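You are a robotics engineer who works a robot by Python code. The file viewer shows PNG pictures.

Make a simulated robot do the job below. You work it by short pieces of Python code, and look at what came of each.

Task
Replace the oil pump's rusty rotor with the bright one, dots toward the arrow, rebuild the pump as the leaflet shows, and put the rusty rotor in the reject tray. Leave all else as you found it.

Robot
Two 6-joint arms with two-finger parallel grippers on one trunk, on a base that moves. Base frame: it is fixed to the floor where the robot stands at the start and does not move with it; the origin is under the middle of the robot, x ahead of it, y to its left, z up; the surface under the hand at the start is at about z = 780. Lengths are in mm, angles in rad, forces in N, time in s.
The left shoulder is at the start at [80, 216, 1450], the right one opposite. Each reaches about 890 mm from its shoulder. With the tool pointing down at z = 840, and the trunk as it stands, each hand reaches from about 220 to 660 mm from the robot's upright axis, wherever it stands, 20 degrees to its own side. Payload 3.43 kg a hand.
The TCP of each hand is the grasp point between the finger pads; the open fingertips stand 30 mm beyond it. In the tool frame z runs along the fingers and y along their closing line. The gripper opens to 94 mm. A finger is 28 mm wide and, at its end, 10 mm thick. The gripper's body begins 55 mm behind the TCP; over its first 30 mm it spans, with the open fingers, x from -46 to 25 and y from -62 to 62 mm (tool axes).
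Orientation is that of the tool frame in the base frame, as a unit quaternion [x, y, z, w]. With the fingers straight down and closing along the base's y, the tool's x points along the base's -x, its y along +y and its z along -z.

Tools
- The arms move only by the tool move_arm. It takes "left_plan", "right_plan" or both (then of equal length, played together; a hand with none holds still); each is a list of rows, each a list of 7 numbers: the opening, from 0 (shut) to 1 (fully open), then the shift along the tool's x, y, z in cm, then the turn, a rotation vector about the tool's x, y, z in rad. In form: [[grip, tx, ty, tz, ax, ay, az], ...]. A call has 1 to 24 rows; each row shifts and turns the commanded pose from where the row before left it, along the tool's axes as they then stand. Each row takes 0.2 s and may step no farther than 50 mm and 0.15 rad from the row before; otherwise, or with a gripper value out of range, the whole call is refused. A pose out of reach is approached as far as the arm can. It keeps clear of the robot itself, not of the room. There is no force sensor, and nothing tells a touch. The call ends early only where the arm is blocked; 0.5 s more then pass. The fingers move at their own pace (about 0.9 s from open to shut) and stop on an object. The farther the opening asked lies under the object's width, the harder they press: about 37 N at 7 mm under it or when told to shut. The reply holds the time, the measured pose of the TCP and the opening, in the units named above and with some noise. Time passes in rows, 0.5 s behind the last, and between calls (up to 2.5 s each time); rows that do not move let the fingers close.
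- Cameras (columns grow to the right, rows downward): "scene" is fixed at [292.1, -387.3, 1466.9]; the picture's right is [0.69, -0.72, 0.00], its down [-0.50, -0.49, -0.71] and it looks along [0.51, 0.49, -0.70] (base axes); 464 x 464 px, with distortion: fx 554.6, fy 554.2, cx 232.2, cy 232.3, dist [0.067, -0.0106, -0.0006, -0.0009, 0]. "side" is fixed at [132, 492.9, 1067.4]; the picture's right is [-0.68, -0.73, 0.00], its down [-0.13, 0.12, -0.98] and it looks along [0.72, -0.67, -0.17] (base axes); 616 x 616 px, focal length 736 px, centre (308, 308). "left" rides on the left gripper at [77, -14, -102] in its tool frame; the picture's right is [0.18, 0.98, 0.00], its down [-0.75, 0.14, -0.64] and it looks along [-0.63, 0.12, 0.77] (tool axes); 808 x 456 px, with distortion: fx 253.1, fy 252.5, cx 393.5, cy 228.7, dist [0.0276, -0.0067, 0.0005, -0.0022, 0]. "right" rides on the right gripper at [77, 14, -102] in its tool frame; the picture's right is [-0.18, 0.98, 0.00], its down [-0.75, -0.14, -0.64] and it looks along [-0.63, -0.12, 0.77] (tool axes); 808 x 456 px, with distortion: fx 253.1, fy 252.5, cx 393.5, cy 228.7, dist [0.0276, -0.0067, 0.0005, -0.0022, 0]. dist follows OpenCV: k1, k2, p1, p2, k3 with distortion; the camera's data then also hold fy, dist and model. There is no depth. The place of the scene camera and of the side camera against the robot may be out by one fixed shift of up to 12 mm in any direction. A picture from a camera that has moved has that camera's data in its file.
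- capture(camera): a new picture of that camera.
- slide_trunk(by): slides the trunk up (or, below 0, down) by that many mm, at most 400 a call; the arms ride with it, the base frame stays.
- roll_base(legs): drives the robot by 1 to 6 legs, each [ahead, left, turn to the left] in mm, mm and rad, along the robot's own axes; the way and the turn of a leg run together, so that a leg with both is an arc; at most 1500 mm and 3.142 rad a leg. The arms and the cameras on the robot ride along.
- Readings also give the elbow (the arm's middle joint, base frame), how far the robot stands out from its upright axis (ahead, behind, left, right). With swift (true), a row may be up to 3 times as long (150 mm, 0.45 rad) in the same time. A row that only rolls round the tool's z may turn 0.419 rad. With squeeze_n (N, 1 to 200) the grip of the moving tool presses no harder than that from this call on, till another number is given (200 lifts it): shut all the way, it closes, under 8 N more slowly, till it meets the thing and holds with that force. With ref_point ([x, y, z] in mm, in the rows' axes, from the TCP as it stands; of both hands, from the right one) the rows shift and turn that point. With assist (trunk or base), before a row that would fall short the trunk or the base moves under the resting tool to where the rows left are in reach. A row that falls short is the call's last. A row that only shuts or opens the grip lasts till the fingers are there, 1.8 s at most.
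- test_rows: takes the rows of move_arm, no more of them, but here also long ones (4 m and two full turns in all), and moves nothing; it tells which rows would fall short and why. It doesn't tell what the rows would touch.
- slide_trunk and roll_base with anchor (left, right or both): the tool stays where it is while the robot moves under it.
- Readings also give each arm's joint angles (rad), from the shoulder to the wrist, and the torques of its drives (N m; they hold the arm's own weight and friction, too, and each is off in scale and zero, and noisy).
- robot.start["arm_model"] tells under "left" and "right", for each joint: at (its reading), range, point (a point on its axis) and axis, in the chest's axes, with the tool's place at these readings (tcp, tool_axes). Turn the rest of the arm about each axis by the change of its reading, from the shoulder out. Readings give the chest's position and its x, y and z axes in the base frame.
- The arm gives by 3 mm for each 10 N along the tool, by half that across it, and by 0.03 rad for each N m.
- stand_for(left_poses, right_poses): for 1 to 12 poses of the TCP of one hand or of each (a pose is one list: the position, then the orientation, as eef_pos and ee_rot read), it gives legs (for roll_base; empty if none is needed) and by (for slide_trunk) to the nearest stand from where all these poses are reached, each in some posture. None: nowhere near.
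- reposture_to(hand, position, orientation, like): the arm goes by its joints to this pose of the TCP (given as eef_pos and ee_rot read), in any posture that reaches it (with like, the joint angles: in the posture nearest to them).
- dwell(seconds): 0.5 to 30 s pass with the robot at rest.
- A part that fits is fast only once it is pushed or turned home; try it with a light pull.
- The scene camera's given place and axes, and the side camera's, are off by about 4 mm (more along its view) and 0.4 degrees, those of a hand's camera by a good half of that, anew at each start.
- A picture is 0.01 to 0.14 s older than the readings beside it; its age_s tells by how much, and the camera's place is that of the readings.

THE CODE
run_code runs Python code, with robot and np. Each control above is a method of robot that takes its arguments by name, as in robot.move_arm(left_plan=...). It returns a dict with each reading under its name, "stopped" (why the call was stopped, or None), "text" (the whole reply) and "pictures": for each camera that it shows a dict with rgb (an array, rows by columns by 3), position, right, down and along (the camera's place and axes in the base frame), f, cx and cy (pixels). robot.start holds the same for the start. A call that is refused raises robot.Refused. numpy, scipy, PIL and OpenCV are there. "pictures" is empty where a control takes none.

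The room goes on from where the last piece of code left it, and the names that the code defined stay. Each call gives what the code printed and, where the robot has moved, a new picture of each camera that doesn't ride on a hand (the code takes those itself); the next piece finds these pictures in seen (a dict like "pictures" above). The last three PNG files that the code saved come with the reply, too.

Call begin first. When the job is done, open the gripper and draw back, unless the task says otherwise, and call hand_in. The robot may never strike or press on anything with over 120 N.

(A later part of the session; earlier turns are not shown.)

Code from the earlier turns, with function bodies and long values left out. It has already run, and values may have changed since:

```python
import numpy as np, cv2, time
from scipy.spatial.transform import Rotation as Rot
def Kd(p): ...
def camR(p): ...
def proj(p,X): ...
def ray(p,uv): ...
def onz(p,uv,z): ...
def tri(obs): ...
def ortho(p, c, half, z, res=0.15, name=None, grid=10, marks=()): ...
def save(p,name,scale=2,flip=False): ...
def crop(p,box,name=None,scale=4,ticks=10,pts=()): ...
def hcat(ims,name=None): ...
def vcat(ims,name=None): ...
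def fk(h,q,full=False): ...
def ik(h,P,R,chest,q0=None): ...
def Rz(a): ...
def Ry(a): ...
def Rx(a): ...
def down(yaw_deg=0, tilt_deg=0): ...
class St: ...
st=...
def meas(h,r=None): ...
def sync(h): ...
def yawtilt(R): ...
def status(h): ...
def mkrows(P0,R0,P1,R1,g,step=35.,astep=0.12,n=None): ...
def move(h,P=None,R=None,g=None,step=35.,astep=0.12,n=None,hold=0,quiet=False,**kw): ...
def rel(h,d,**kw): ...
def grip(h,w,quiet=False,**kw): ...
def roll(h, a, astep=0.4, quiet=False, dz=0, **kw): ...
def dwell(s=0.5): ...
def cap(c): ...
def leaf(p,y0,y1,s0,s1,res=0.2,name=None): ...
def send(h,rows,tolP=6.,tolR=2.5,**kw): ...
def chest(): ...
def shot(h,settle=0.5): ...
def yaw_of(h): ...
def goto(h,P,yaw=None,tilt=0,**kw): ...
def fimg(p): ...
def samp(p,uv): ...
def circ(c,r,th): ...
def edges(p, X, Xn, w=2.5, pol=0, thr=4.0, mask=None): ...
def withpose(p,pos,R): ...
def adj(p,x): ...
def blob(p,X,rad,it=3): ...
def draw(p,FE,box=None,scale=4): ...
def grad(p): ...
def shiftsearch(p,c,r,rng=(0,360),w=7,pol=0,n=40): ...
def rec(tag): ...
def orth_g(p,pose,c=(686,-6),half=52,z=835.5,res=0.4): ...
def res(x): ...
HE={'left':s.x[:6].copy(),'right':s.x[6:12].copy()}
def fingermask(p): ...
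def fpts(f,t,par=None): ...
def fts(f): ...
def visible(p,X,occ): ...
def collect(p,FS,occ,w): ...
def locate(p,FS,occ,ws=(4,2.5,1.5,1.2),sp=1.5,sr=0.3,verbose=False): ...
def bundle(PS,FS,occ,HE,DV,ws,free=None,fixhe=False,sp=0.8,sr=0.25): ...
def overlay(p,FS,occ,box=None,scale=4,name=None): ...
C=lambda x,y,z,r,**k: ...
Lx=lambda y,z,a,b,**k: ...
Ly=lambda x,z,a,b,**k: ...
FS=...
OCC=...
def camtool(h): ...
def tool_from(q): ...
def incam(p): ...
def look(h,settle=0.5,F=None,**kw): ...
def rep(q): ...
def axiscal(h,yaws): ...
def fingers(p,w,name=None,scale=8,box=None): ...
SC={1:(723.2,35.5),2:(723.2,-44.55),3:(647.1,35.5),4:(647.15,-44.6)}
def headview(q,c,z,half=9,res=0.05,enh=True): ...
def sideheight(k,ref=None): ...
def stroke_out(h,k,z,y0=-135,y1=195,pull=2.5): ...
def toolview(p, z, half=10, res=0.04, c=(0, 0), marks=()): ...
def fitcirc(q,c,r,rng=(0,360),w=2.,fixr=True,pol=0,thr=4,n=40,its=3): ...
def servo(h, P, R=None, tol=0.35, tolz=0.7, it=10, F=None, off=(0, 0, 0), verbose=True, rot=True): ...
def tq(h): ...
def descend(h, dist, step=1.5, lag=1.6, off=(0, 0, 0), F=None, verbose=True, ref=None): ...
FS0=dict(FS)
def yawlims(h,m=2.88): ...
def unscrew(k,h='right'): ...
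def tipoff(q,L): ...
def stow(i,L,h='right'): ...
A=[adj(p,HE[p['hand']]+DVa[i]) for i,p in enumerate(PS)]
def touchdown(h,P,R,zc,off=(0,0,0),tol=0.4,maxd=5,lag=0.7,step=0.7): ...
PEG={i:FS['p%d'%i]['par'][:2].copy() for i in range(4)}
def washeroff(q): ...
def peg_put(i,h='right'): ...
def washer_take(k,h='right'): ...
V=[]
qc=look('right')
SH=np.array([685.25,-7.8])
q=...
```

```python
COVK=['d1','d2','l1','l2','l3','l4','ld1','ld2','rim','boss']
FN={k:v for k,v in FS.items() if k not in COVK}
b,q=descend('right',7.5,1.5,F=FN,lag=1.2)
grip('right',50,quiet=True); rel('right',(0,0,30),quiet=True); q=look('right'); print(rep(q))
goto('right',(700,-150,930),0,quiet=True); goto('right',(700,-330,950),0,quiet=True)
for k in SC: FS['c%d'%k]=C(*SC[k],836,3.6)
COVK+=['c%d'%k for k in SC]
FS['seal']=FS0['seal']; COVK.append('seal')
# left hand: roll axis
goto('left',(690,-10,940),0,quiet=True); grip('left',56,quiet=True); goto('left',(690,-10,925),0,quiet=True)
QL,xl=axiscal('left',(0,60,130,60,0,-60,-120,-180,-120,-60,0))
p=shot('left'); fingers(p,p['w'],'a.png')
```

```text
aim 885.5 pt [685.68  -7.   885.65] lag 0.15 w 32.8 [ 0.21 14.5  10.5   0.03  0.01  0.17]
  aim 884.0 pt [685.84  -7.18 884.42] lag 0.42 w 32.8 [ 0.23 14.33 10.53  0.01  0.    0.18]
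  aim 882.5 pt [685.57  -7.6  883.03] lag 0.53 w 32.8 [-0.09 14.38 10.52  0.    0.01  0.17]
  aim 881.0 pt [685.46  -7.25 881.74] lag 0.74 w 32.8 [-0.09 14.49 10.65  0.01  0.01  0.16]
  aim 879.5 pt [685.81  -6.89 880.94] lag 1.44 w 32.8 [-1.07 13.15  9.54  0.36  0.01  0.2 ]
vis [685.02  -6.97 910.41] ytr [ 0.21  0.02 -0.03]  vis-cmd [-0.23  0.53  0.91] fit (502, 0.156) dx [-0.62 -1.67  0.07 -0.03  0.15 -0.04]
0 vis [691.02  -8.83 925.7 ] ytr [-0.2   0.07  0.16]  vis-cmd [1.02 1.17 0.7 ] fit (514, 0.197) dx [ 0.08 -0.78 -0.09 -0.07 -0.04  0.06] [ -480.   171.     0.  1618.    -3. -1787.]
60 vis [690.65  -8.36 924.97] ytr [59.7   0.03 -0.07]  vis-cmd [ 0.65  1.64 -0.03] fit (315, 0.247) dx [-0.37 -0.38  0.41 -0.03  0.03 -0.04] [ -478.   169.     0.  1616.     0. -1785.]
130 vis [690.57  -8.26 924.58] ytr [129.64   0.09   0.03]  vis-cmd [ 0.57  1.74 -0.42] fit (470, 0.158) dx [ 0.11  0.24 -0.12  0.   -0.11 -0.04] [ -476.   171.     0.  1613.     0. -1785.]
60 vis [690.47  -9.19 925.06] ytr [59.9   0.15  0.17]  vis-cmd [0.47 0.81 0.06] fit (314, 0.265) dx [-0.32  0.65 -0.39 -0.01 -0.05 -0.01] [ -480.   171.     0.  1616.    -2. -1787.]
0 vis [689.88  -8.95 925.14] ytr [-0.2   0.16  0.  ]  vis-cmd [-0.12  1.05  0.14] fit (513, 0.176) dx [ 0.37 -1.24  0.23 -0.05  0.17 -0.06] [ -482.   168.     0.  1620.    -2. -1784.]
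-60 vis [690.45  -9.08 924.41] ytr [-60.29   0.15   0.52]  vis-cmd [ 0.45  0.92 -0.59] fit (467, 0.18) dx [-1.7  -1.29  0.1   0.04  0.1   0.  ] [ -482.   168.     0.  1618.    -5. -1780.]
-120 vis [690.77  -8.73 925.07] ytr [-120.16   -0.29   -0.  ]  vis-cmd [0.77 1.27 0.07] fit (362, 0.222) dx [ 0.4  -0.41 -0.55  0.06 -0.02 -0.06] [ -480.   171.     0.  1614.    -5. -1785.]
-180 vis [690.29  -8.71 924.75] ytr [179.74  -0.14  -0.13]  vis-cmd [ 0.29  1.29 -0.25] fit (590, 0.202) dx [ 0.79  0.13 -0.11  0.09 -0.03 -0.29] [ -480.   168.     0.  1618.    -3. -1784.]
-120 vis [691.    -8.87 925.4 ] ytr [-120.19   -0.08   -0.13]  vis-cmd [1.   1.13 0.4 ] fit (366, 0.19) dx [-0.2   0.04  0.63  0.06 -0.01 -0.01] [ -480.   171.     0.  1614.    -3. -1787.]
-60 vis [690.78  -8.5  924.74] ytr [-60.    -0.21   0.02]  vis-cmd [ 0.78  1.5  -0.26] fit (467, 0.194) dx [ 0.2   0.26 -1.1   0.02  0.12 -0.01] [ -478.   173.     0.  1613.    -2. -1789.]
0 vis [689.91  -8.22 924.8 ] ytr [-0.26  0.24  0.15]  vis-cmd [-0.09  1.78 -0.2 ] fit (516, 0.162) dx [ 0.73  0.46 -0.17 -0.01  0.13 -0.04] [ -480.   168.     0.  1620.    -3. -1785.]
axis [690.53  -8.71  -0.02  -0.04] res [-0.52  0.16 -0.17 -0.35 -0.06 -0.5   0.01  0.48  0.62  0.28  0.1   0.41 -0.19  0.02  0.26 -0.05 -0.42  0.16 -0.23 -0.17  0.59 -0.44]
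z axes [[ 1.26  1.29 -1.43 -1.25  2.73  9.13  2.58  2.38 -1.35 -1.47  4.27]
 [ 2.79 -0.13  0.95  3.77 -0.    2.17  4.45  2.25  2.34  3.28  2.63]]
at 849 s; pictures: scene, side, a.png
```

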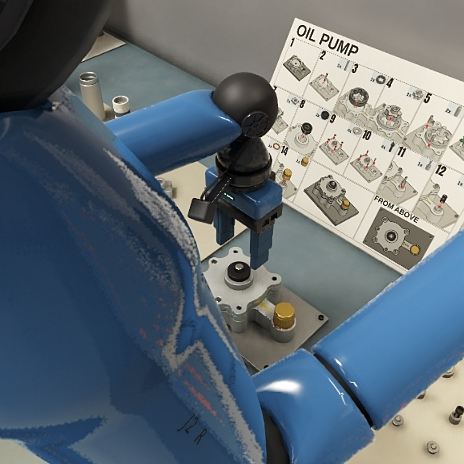

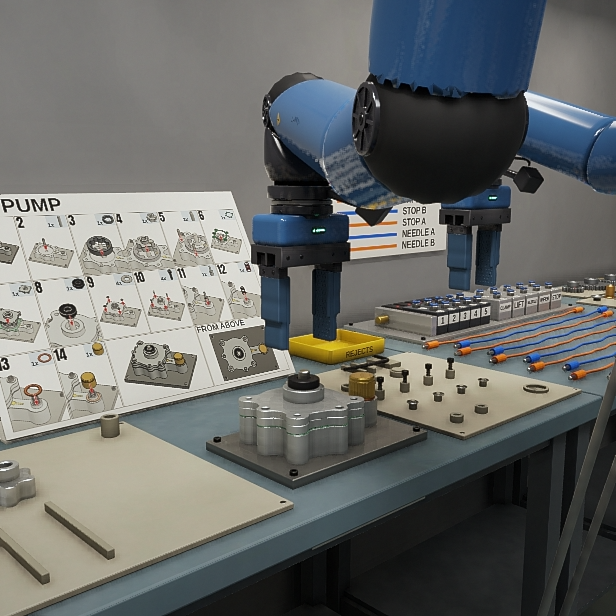

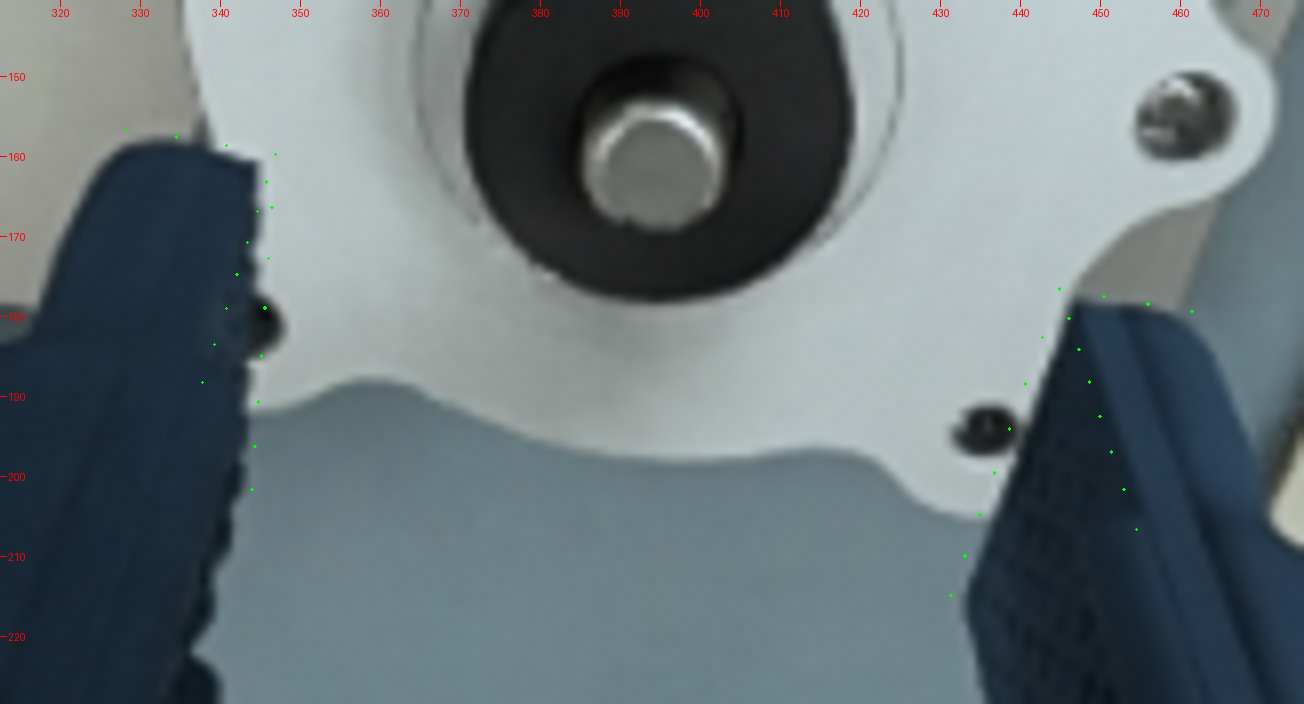

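```python
FN={k:v for k,v in FS.items() if k not in COVK}
q=servo('left',(*SH,900),down(0),tol=0.6)
q=servo('left',(*SH,869),down(0),tol=0.3)
grip('left',0,squeeze_n=200); qg=look('left'); print(rep(qg),qg['w'],tq('left'))
for i in range(8):
    rel('left',(0,0,2 if i<4 else 4),quiet=True); q=look('left',F=FN); print(rep(q),q['w'],tq('left'))
    if q['T'][0][2]-st.cmd['left'][0][2]<-3: break
crop(cap('side'),(230,340,380,440),'a.png',scale=9); save(q,'b.png')
```

```text
servo left 2 err [ 0.38 -0.23  0.45] eR 0.34 (457, 0.212)
servo left 8 err [-0.17  0.37  0.42] eR 0.25 (413, 0.253)
left t=862 P=[685.5  -6.4 868.4] ytr=[0.23 0.11 0.11] dP=[ 0.25  1.4  -0.6 ] dR=[ 0.11 -0.11  0.23] w=43.6 q=[-0.48  0.15  0.    1.46 -0.   -1.61  0.49]
vis [685.3   -7.4  868.85] ytr [0.18 0.08 0.08]  vis-cmd [ 0.05  0.4  -0.15] fit (435, 0.21) dx [ 1.1  -0.55  0.03  0.    0.15  0.03] 43.6 [ 0.63 13.25 -0.23  8.12  0.09  0.05  0.36]
vis [685.6   -7.31 870.58] ytr [0.23 0.03 0.06]  vis-cmd [ 0.35  0.49 -0.42] fit (272, 0.128) dx [ 0.75  0.34 -0.01  0.02 -0.09  0.12] 43.6 [ 0.14 13.42  0.38  8.18 -0.05 -0.01  0.21]
vis [685.53  -7.22 873.41] ytr [0.17 0.   0.04]  vis-cmd [0.28 0.58 0.41] fit (273, 0.102) dx [ 0.03 -0.18 -0.15  0.01  0.09  0.05] 43.6 [ 0.64 13.2  -0.2   8.12 -0.1   0.13  0.28]
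vis [685.64  -7.4  874.97] ytr [ 0.23 -0.01  0.09]  vis-cmd [ 0.39  0.4  -0.03] fit (277, 0.172) dx [ 0.7   0.23  1.69  0.03 -0.17  0.04] 43.6 [ 0.44 13.43 -0.13  8.28  0.03  0.2   0.31]
vis [685.88  -7.49 877.83] ytr [0.23 0.03 0.08]  vis-cmd [0.63 0.31 0.83] fit (281, 0.159) dx [ 0.63 -0.13 -0.46  0.04 -0.17  0.03] 43.6 [ 0.07 12.65 -0.45  8.11 -0.03  0.    0.3 ]
vis [685.95  -7.2  881.85] ytr [0.14 0.09 0.09]  vis-cmd [0.7  0.6  0.85] fit (280, 0.154) dx [-0.09 -0.87 -0.36  0.05  0.02 -0.21] 43.6 [ 0.67 12.74 -0.35  7.87  0.04 -0.06  0.31]
vis [685.93  -7.59 887.2 ] ytr [0.2  0.14 0.1 ]  vis-cmd [0.68 0.21 2.2 ] fit (287, 0.122) dx [ 0.3  -1.08  0.15  0.07 -0.05 -0.01] 43.6 [ 0.48 12.83  0.41  8.37  0.13 -0.06  0.3 ]
vis [686.02  -7.05 890.48] ytr [0.19 0.08 0.11]  vis-cmd [0.77 0.75 1.48] fit (287, 0.116) dx [-0.47 -0.03 -0.22  0.04 -0.08 -0.11] 43.6 [ 0.3  12.73 -0.19  8.31  0.1  -0.02  0.25]
vis [686.32  -6.76 894.34] ytr [0.14 0.02 0.04]  vis-cmd [1.07 1.04 1.34] fit (285, 0.141) dx [ 1.77 -1.25 -0.66 -0.02  0.16 -0.08] 43.6 [ 0.41 12.82 -0.08  8.43  0.09  0.03  0.3 ]
at 871 s; pictures: scene, side, a.png, b.png
```

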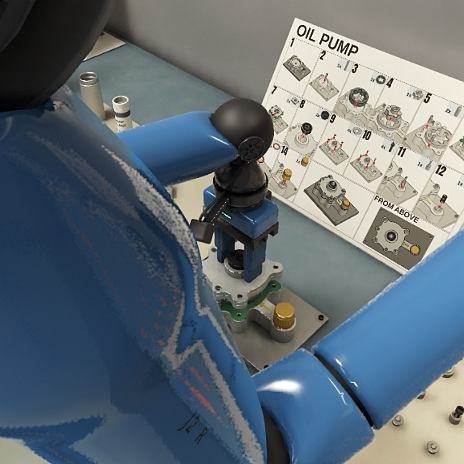

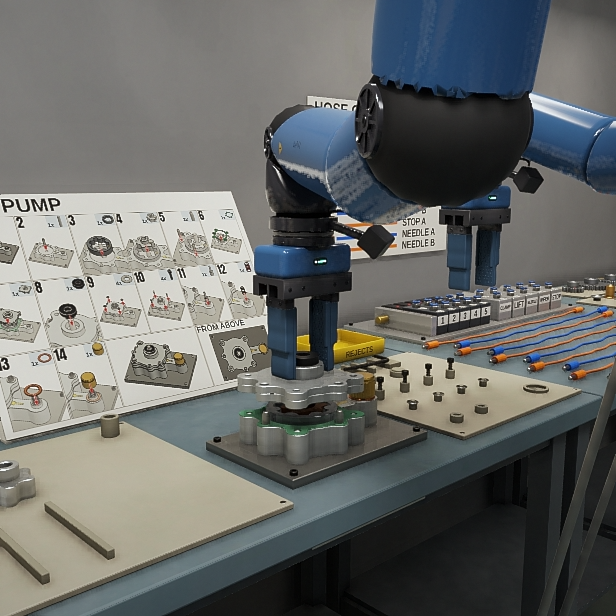

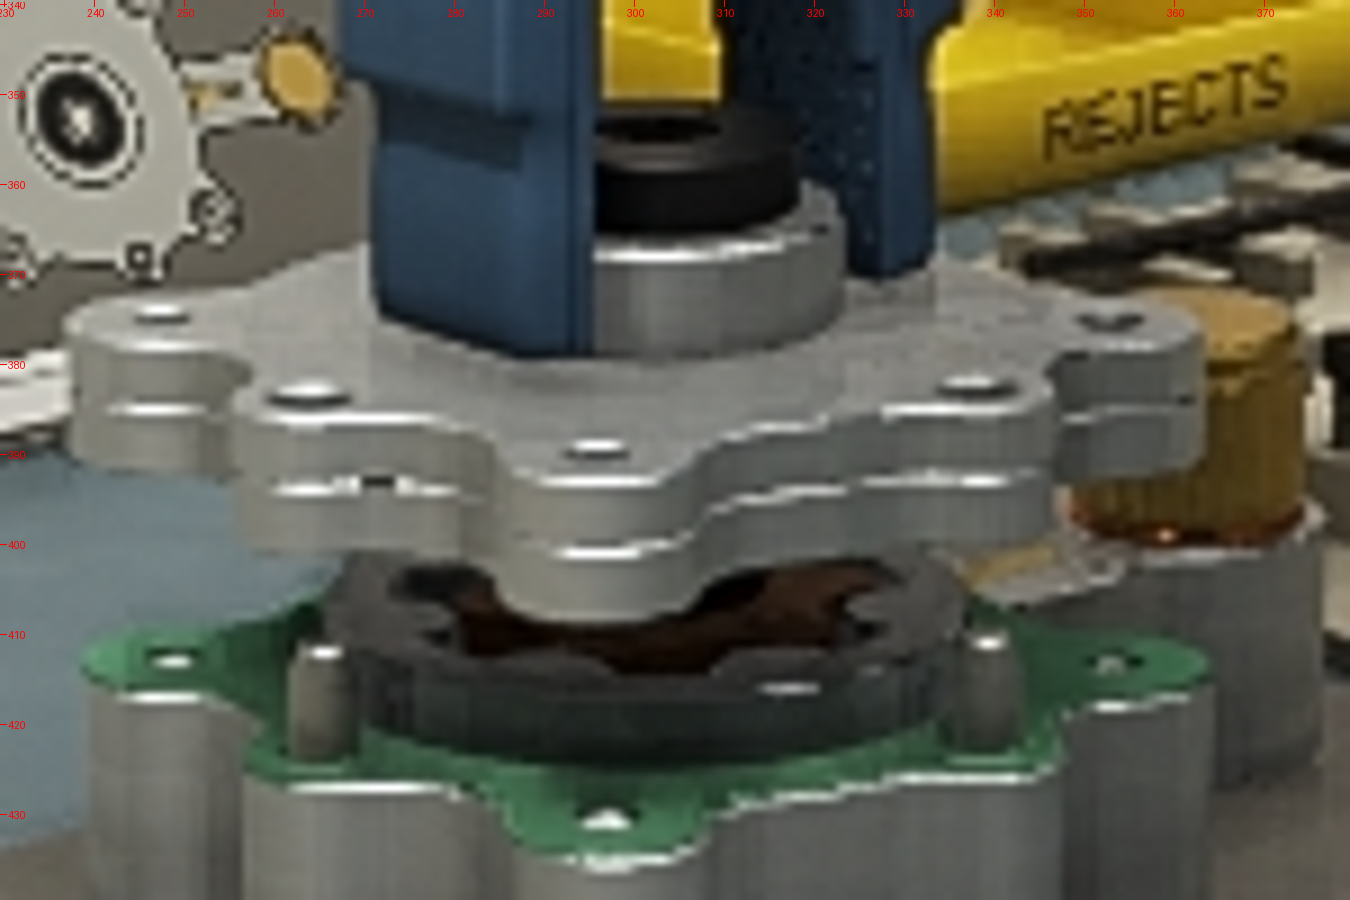

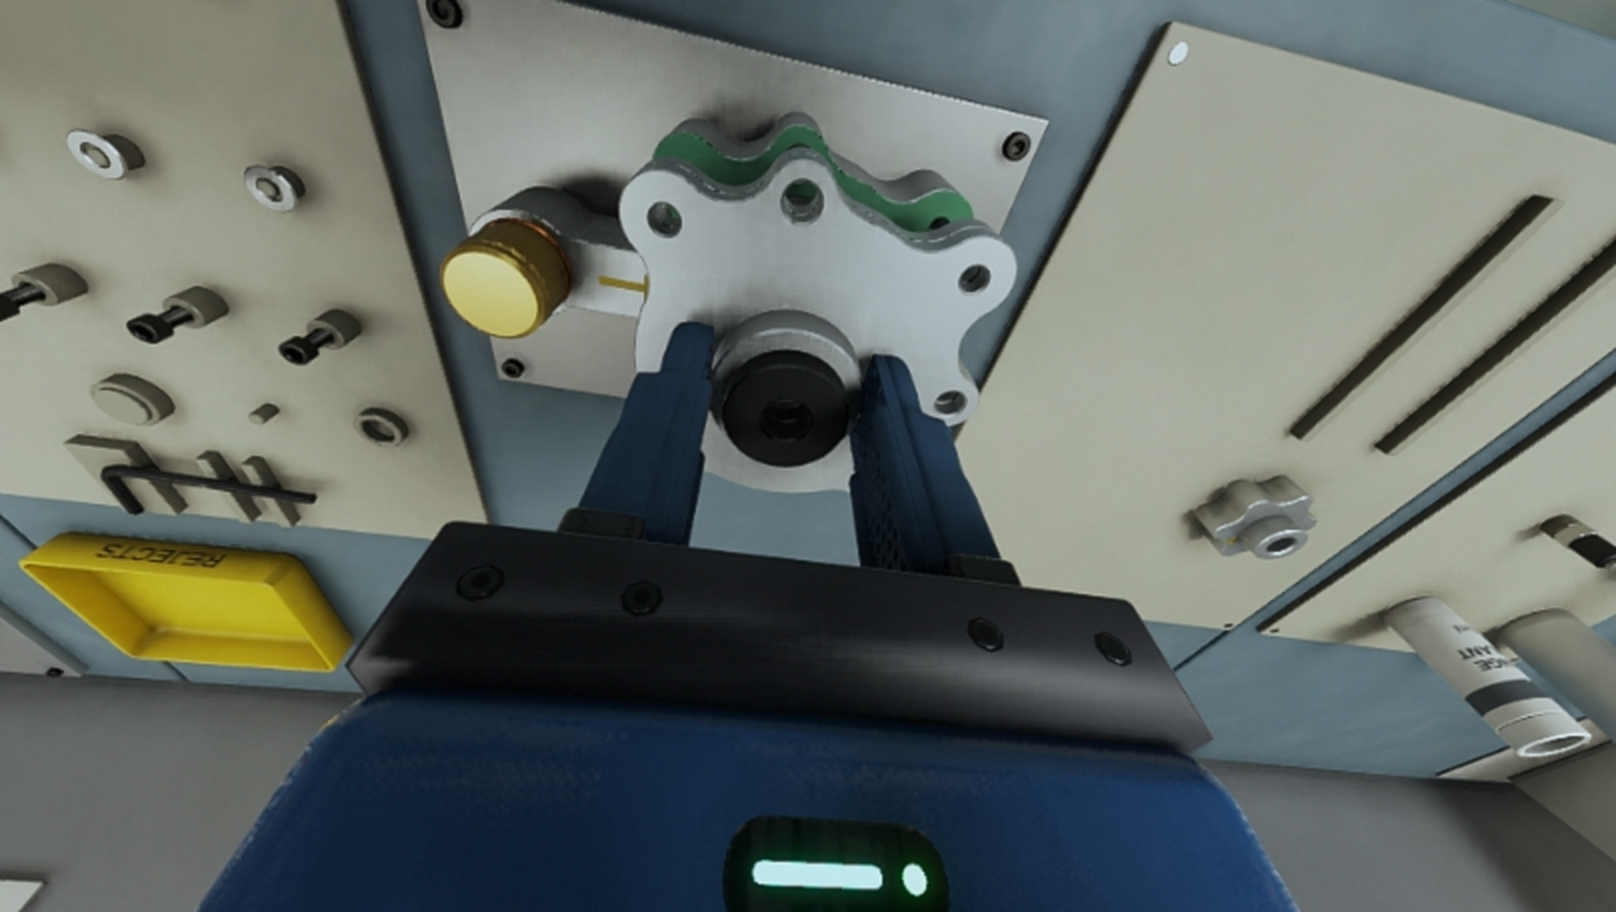

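```python
q=servo('left',(685.4,-7.5,898),down(0.2),F=FN,tol=0.5)
for i in range(4):
    rel('left',(0,0,9),quiet=True); q=look('left',F=FN); print(rep(q),q['w'])
s1=crop(cap('side'),(230,300,380,440),scale=6)
qh=q
vcat([hcat([ortho(A[i],(662,287),(70,45),z,0.2) for i in (37,38,39)]) for z in (791,)],'b.png')
s1.save('a.png')
```

```text
servo left 2 err [ 0.16 -0.39 -0.1 ] eR 0.14 (290, 0.141)
vis [686.02  -7.87 907.24] ytr [0.2  0.12 0.12]  vis-cmd [ 0.62 -0.37  0.24] fit (301, 0.13) dx [ 1.17  0.41  0.28  0.04 -0.09 -0.04] 43.6
vis [685.93  -7.14 915.64] ytr [0.19 0.1  0.11]  vis-cmd [ 0.53  0.36 -0.36] fit (301, 0.11) dx [ 0.19 -1.02  0.48  0.03 -0.04 -0.08] 43.6
vis [685.78  -8.17 924.38] ytr [0.23 0.2  0.16]  vis-cmd [ 0.38 -0.67 -0.62] fit (316, 0.138) dx [-0.23 -0.85 -0.03  0.04 -0.11  0.02] 43.6
vis [685.98  -7.41 934.57] ytr [0.18 0.06 0.08]  vis-cmd [0.58 0.09 0.57] fit (333, 0.097) dx [ 0.35  0.14  0.28 -0.02 -0.02 -0.02] 43.6
at 878 s; pictures: scene, side, b.png, a.png
```

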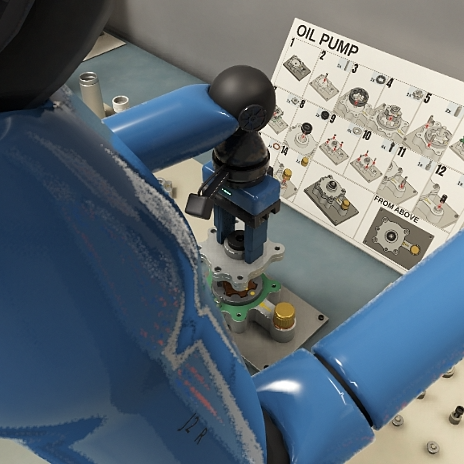

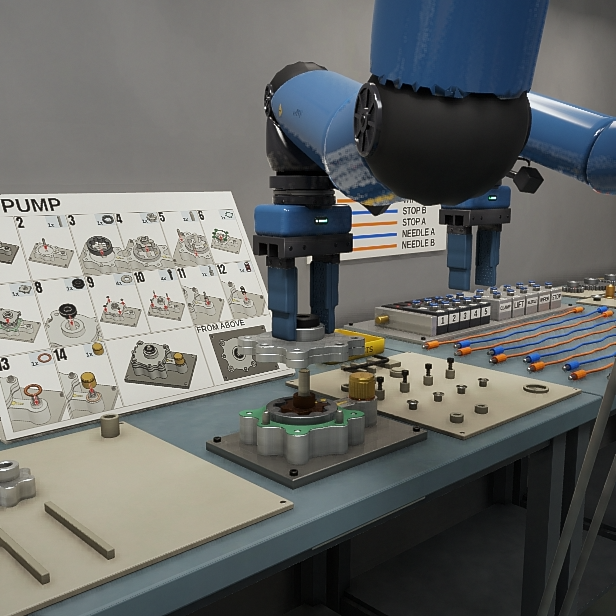

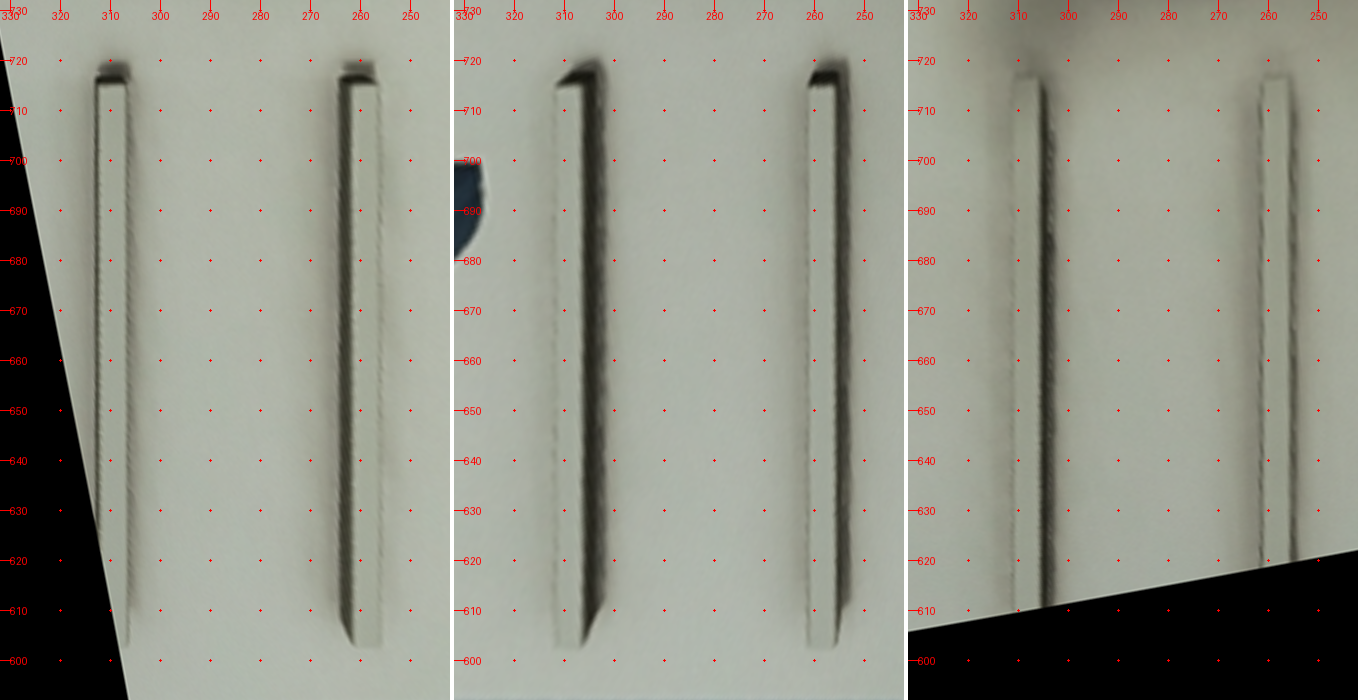

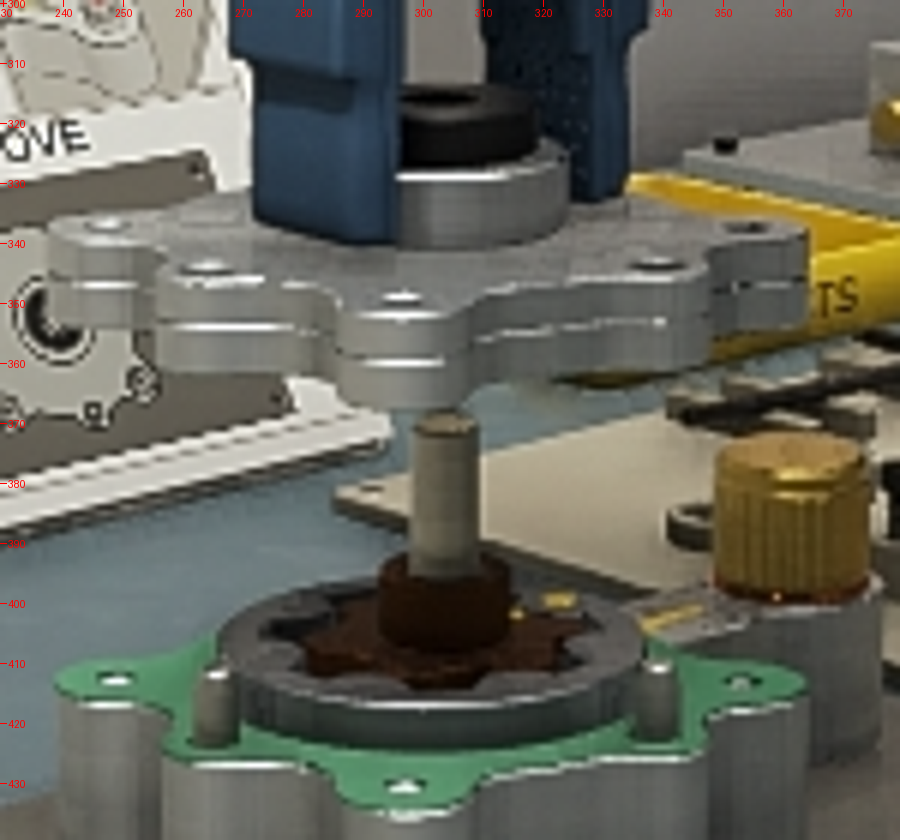

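```python
FS['rl1']=Lx(256,791,606,712); FS['rl2']=Lx(311.8,791,606,712)
FN={k:v for k,v in FS.items() if k not in COVK+['rl1','rl2']}
goto('left',(680,150,935),quiet=True,step=25); goto('left',(659,281,900),quiet=True,step=25); goto('left',(659,281,850),quiet=True,step=20)
q=look('left',F=FN); print(rep(q))
b,q=descend('left',15,1.5,F=FN,lag=2.0)
print(b); grip('left',58,quiet=True); COVP=q['T']
rel('left',(0,0,60),quiet=True); q=look('left',F=FN); save(q,'b.png')
OCC0=list(OCC); OCC=[(685,-5,50,819),(723,35,12,819),(723,-45,12,819),(647,35,12,819),(647,-45,12,819),(685,44,11,819),(637,-12,11,819),(685,-96,17,845),(685,-70,16,819),(685,-5,37,827),(685,-8,7,866),(685,-8,14,839),(659,284,62,807),(659,281,22,829)]
FSC=dict(FS); FS=FN
goto('left',(700,100,925),quiet=True)
OP=[]
for P,yaw in [((735,-5,905),0),((685,-45,905),-90),((685,30,905),90),((645,-5,905),-175)]:
    goto('left',(*st.cmd['left'][0][:2],915),yaw,quiet=True); goto('left',P,yaw,quiet=True); OP.append(look('left')); print(rep(OP[-1]))
vcat([hcat([ortho(p,(685,-12),(58,68),827,0.17) for p in OP[i:i+2]]) for i in (0,2)],'a.png')
```

```text
vis [659.65 278.21 848.87] ytr [0.16 0.17 0.07]  vis-cmd [ 0.65 -2.79 -1.13] fit (103, 0.087) dx [-0.66 -1.89  0.61  0.01  0.01 -0.02]
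  aim 848.5 pt [659.25 277.52 847.61] lag -0.89 w 43.6 [ 0.05  9.64  8.38  0.02 -0.06  0.25]
  aim 847.0 pt [658.85 278.54 846.15] lag -0.85 w 43.6 [ 0.27  9.59  8.06  0.09 -0.02  0.27]
  aim 845.5 pt [659.12 278.55 844.92] lag -0.58 w 43.6 [ 0.66 10.04  8.    0.07  0.01  0.29]
  aim 844.0 pt [659.59 278.79 843.08] lag -0.92 w 43.6 [-0.17  9.28  8.41  0.06 -0.06  0.25]
  aim 842.5 pt [659.91 278.84 840.9 ] lag -1.60 w 43.6 [ 0.53  9.61  8.05  0.04 -0.1   0.31]
  aim 841.0 pt [659.47 278.28 840.64] lag -0.36 w 43.6 [ 0.47  8.58  6.63  0.13 -0.4   0.26]
  aim 839.5 pt [659.43 278.18 840.65] lag 1.15 w 43.6 [ 0.17  8.36  5.87  0.25 -0.08  0.17]
  aim 838.0 pt [659.41 278.17 840.64] lag 2.64 w 43.6 [-1.02  5.71  5.37  0.08 -0.07  0.48]
True
vis [735.95  -5.72 905.67] ytr [0.18 0.18 0.11]  vis-cmd [ 0.95 -0.72  0.67] fit (265, 0.098) dx [ 0.28 -0.52 -0.58  0.02 -0.03 -0.04]
vis [686.73 -46.8  904.38] ytr [-89.61   0.2    0.01]  vis-cmd [ 1.73 -1.8  -0.62] fit (100, 0.135) dx [-0.26 -0.95 -0.15  0.01  0.    0.01]
vis [685.44  30.6  904.92] ytr [90.16 -0.07 -0.14]  vis-cmd [ 0.44  0.6  -0.08] fit (120, 0.083) dx [-0.13 -0.22  1.3   0.01  0.01  0.02]
vis [645.61  -4.17 903.95] ytr [-174.77    0.25   -0.1 ]  vis-cmd [ 0.61  0.83 -1.05] fit (315, 0.134) dx [-0.57 -1.29  1.08  0.02 -0.07  0.05]
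at 910 s; pictures: scene, side, b.png, a.png
```

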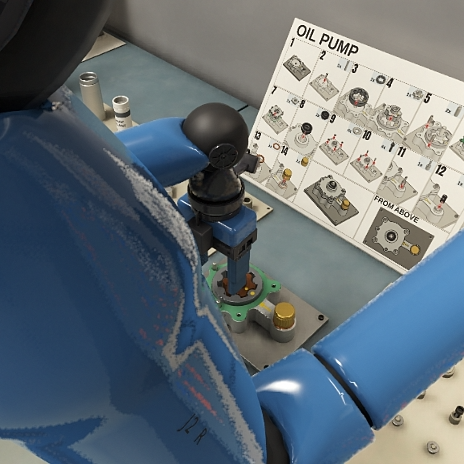

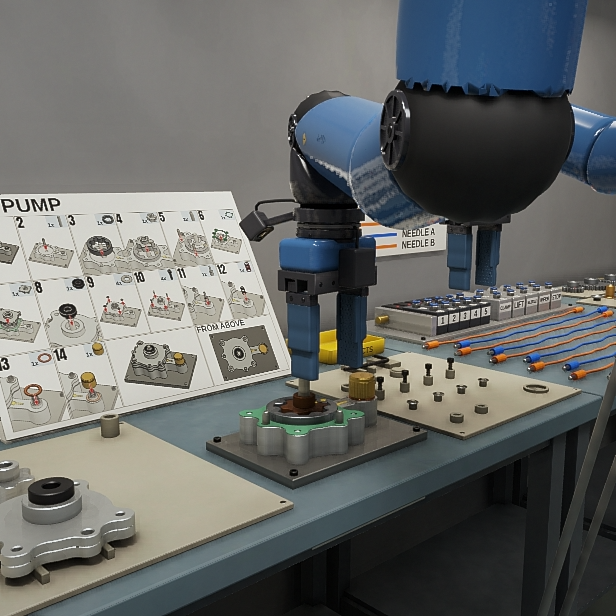

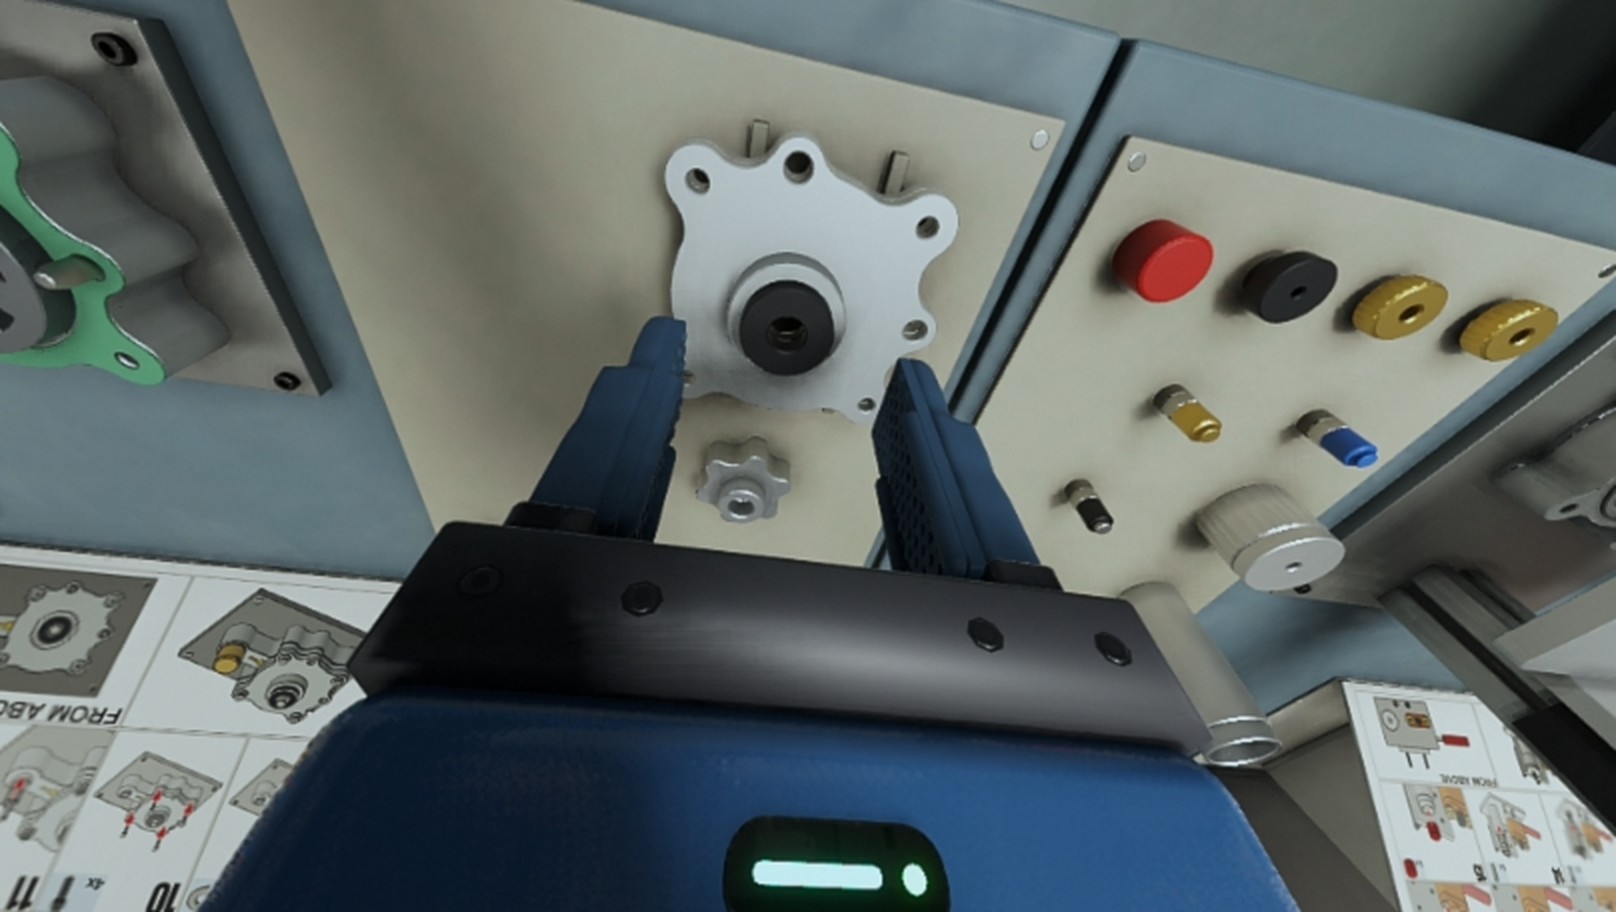

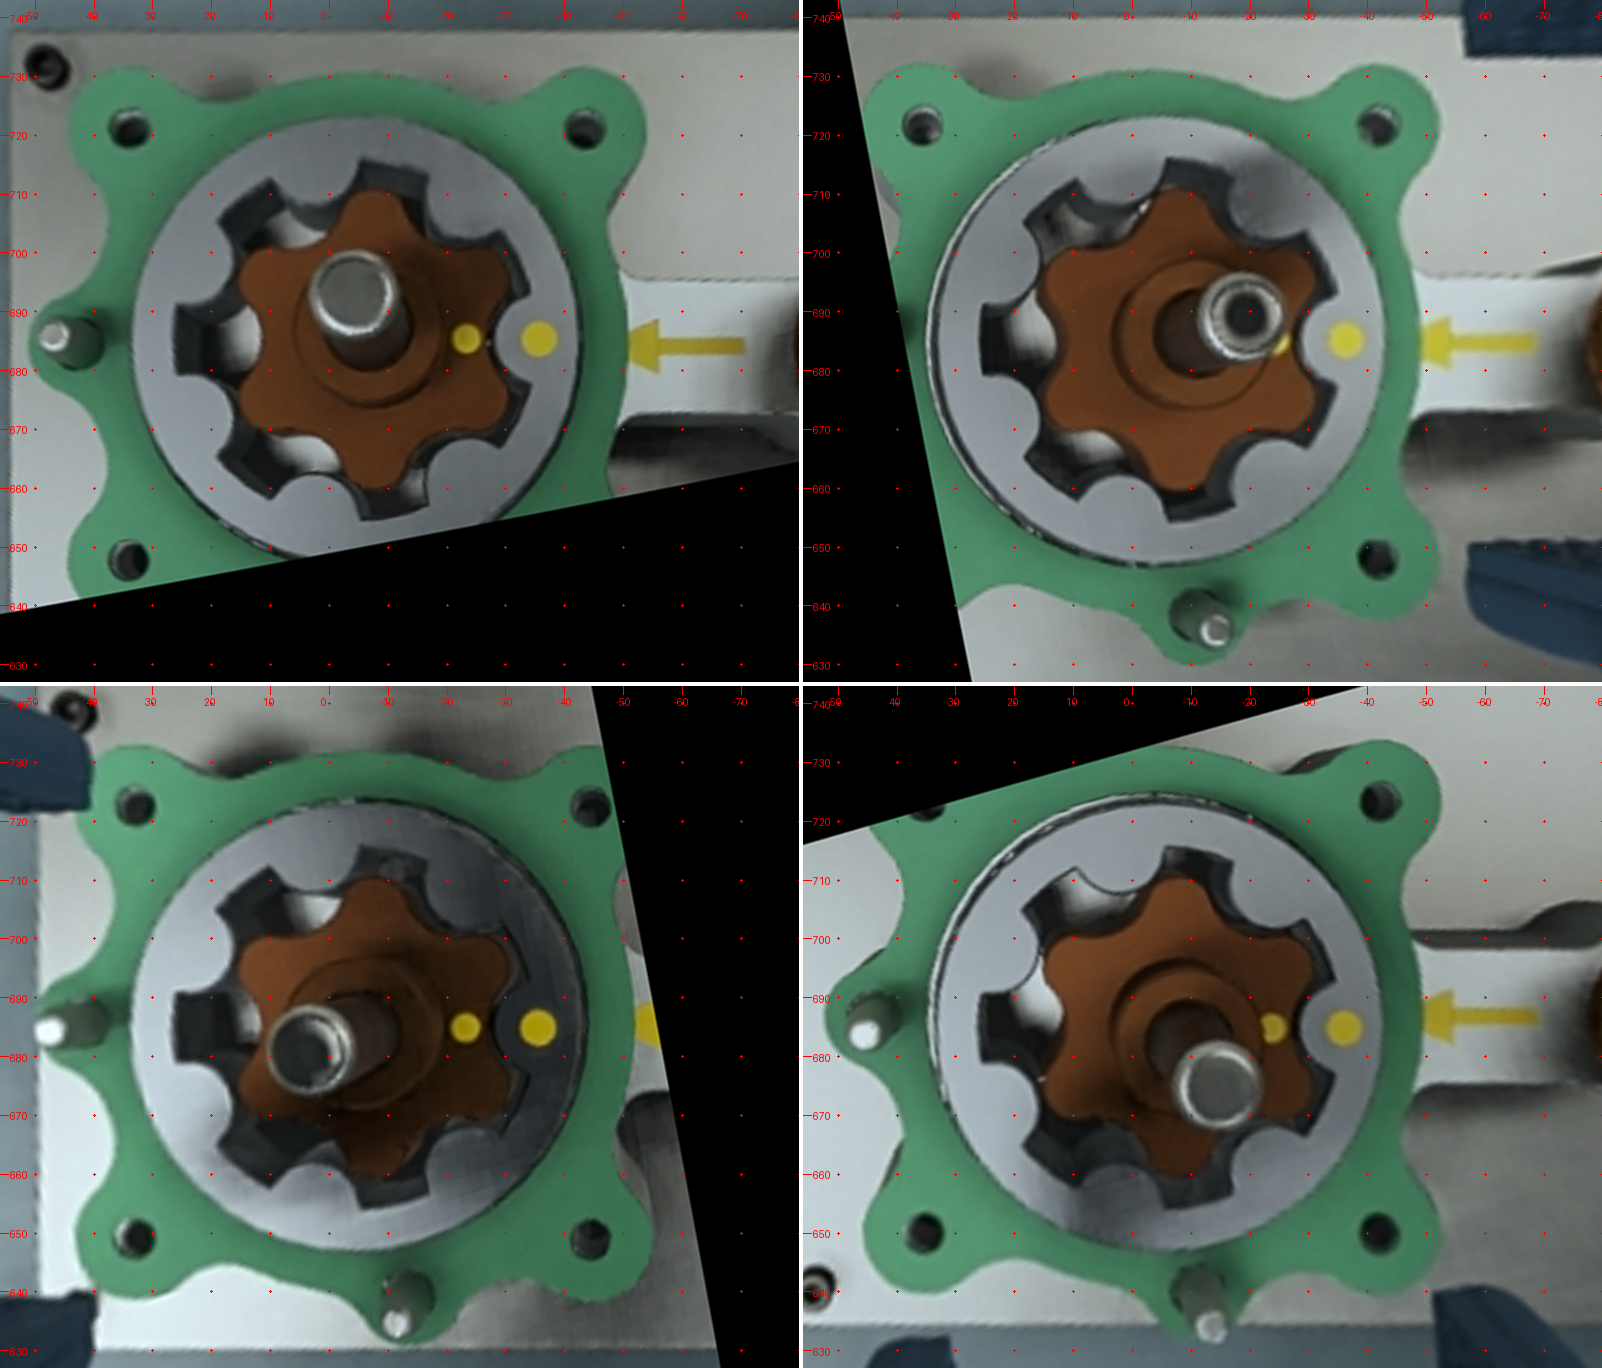

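```python
NEW={}
for k in SC: NEW['g%d'%k]=C(*SC[k],820,3.5)
for k,r in ((1,(-20,110)),(2,(-110,20)),(3,(70,200)),(4,(160,290))): NEW['gl%d'%k]=C(*SC[k],820,10.5,rng=r,far=1)
NEW['or']=C(685.2,-4.5,827,38.0,far=1); NEW['odot']=C(685.1,-35.8,827,3.0); NEW['idot']=C(685.2,-23.2,827,2.4)
NEW['hub']=C(685.2,-7.8,838.5,12,far=1,thr=2.); NEW['shaft']=dict(FS0['shaft'])
FA=dict(FS); FA.update(NEW)
raw=[]
for q in OP:
    R=camR(q)@Rot.from_rotvec(q['dx'][3:]/200).as_matrix().T; p1=withpose(q,q['position']-R@q['dx'][:3],R)
    R=camR(p1)@Rot.from_rotvec(HE['left'][3:]/200).as_matrix().T; raw.append(withpose(p1,p1['position']-R@HE['left'][:3],R))
DVs=np.array([q['dx'] for q in OP]); HEs={k:v.copy() for k,v in HE.items()}
bundle(raw,FA,OCC,HEs,DVs,(2,1.5,1.2,1.0),free=[k for k in NEW if k!='shaft'],fixhe=True,sr=0.1)
OA=[adj(p,HE['left']+DVs[i]) for i,p in enumerate(raw)]
hcat([ortho(p,SH,16,838.5,0.08,grid=5,marks=[(*SH,12)]) for p in OA],'a.png')
hcat([ortho(A[i],(767,276),28,z,0.12,grid=5) for i,z in ((36,799),(37,799),(38,799))],'b.png')
```

```text
g1       [723.14  35.72 819.44   2.86] 40 0.24
g2       [723.01 -44.28 819.88   3.2 ] 58 0.33
g3       [646.91  35.87 819.87   3.16] 41 0.20
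g4       [646.93 -44.24 820.29   3.5 ] 52 0.17
gl1      [723.75  35.97 819.88  10.98] 41 0.12
gl2      [723.32 -44.29 820.3   10.95] 60 0.09
gl3      [647.2   36.11 819.72  10.95] 47 0.11
gl4      [647.22 -44.24 820.28  11.  ] 60 0.13
or       [685.13  -4.52 828.04  37.67] 144 0.12
odot     [685.14 -35.56 828.59   2.89] 60 0.13
idot     [685.13 -23.37 828.76   2.43] 23 0.09
hub      [684.74  -7.57 841.83  11.6 ] 51 0.20
HE {'left': array([ 0.65, -2.43,  1.33, -0.41, -0.14,  0.32]), 'right': array([ 1.  , -1.98, -2.83, -0.5 ,  0.46, -0.17])} DV std [0.29 0.39 0.79 0.03 0.05 0.04]
at 910 s; pictures: a.png, b.png
```

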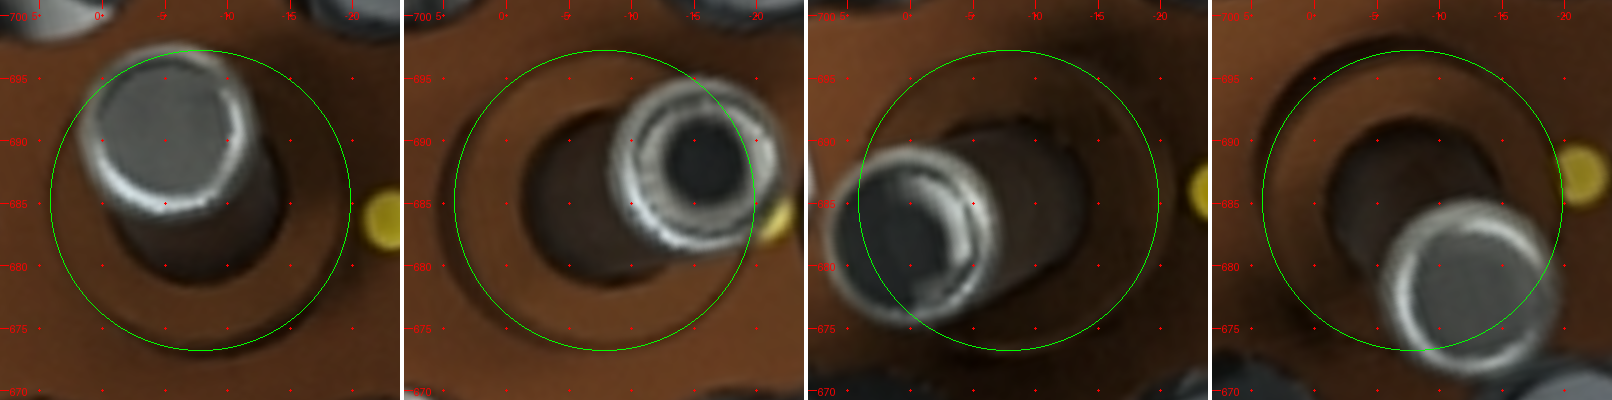

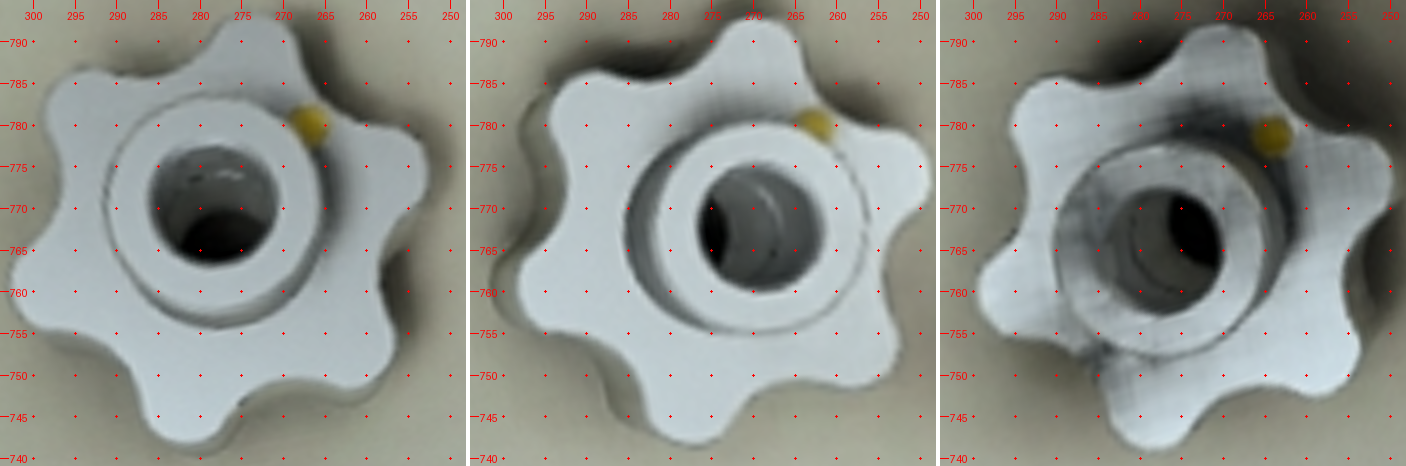

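```python
for k in ('g1','g2','g3','g4','hub','idot'): FA.pop(k)
FS=FA; FS['shaft']['far']=1
goto('left',(645,-5,930),quiet=True); goto('left',(680,100,930),0,quiet=True); goto('left',(790,276,920),0,quiet=True)
goto('right',(690,-150,930),0,quiet=True); grip('right',36,quiet=True); goto('right',(*SH,925),0,quiet=True)
q=servo('right',(*SH,902),down(0),tol=0.6,off=(0,-0.3,0))
q=servo('right',(*SH,861.3),down(0),tol=0.35,off=(0,-0.3,0))
grip('right',0,squeeze_n=200); q=look('right'); print(rep(q),q['w'],tq('right'))
for i in range(7):
    rel('right',(0,0,2 if i<3 else 4),quiet=True); q=look('right'); print(rep(q),q['w'],tq('right'))
    if q['T'][0][2]-st.cmd['right'][0][2]<-3: break
crop(cap('side'),(230,340,380,440),'a.png',scale=9); crop(q,(290,70,500,250),'b.png',scale=6)
```

```text
servo right 1 err [0.23 0.02 0.03] eR 0.32 (423, 0.144)
servo right 1 err [0.   0.18 0.19] eR 0.24 (338, 0.199)
right t=925 P=[685.5  -6.3 861.9] ytr=[ 0.23 -0.   -0.34] dP=[0.25 1.2  0.6 ] dR=[-0.34  0.    0.23] w=23.5 q=[-0.59  0.23  0.    1.33 -0.   -1.57  0.58]
vis [685.42  -7.17 861.03] ytr [ 0.16  0.1  -0.18]  vis-cmd [ 0.17  0.33 -0.27] fit (358, 0.205) dx [-1.49 -0.15  0.21  0.08 -0.02 -0.17] 23.5 [ 0.26 13.44 -0.19  9.53 -0.01  0.01  0.17]
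vis [685.66  -7.19 862.95] ytr [ 0.2   0.02 -0.16]  vis-cmd [ 0.41  0.31 -0.35] fit (357, 0.157) dx [-0.4  -0.11 -0.98  0.08 -0.06 -0.07] 23.5 [-0.06 14.35 -0.26 10.15  0.    0.01  0.15]
vis [685.95  -7.14 865.03] ytr [ 0.22  0.01 -0.17]  vis-cmd [ 0.7   0.36 -0.27] fit (362, 0.175) dx [-0.5  -0.76 -0.48  0.07 -0.07  0.04] 23.5 [ 0.25 14.05 -0.11 10.13  0.01  0.04  0.18]
vis [686.13  -7.08 867.02] ytr [ 0.15  0.01 -0.23]  vis-cmd [ 0.88  0.42 -0.28] fit (364, 0.157) dx [-0.7   0.64  0.74  0.05  0.06 -0.09] 23.5 [ 0.23 14.34 -0.07 10.36 -0.04  0.11  0.15]
vis [685.55  -6.85 871.58] ytr [ 0.18 -0.03 -0.22]  vis-cmd [0.3  0.65 0.28] fit (374, 0.164) dx [-1.2  -0.18  0.41  0.03  0.13  0.08] 23.5 [ 0.22 14.1  -0.13 10.27  0.02  0.03  0.19]
vis [685.6   -7.02 875.6 ] ytr [ 0.23  0.03 -0.16]  vis-cmd [0.35 0.48 0.3 ] fit (377, 0.167) dx [-1.73 -0.65  1.01  0.08 -0.07  0.04] 23.5 [ 0.2  14.08 -0.27 10.15  0.03 -0.01  0.17]
vis [685.64  -7.47 880.61] ytr [ 0.21  0.06 -0.19]  vis-cmd [0.39 0.03 1.31] fit (388, 0.152) dx [-2.04 -0.46 -0.24  0.09 -0.05  0.03] 23.5 [ 0.11 14.14 -0.35 10.07  0.02  0.02  0.16]
vis [685.51  -8.24 884.58] ytr [ 0.23  0.04 -0.13]  vis-cmd [ 0.26 -0.74  1.28] fit (392, 0.17) dx [-1.23 -0.55  0.73  0.09 -0.08 -0.05] 23.5 [ 0.14 14.39 -0.21 10.02 -0.01  0.    0.17]
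at 933 s; pictures: scene, side, a.png, b.png
```

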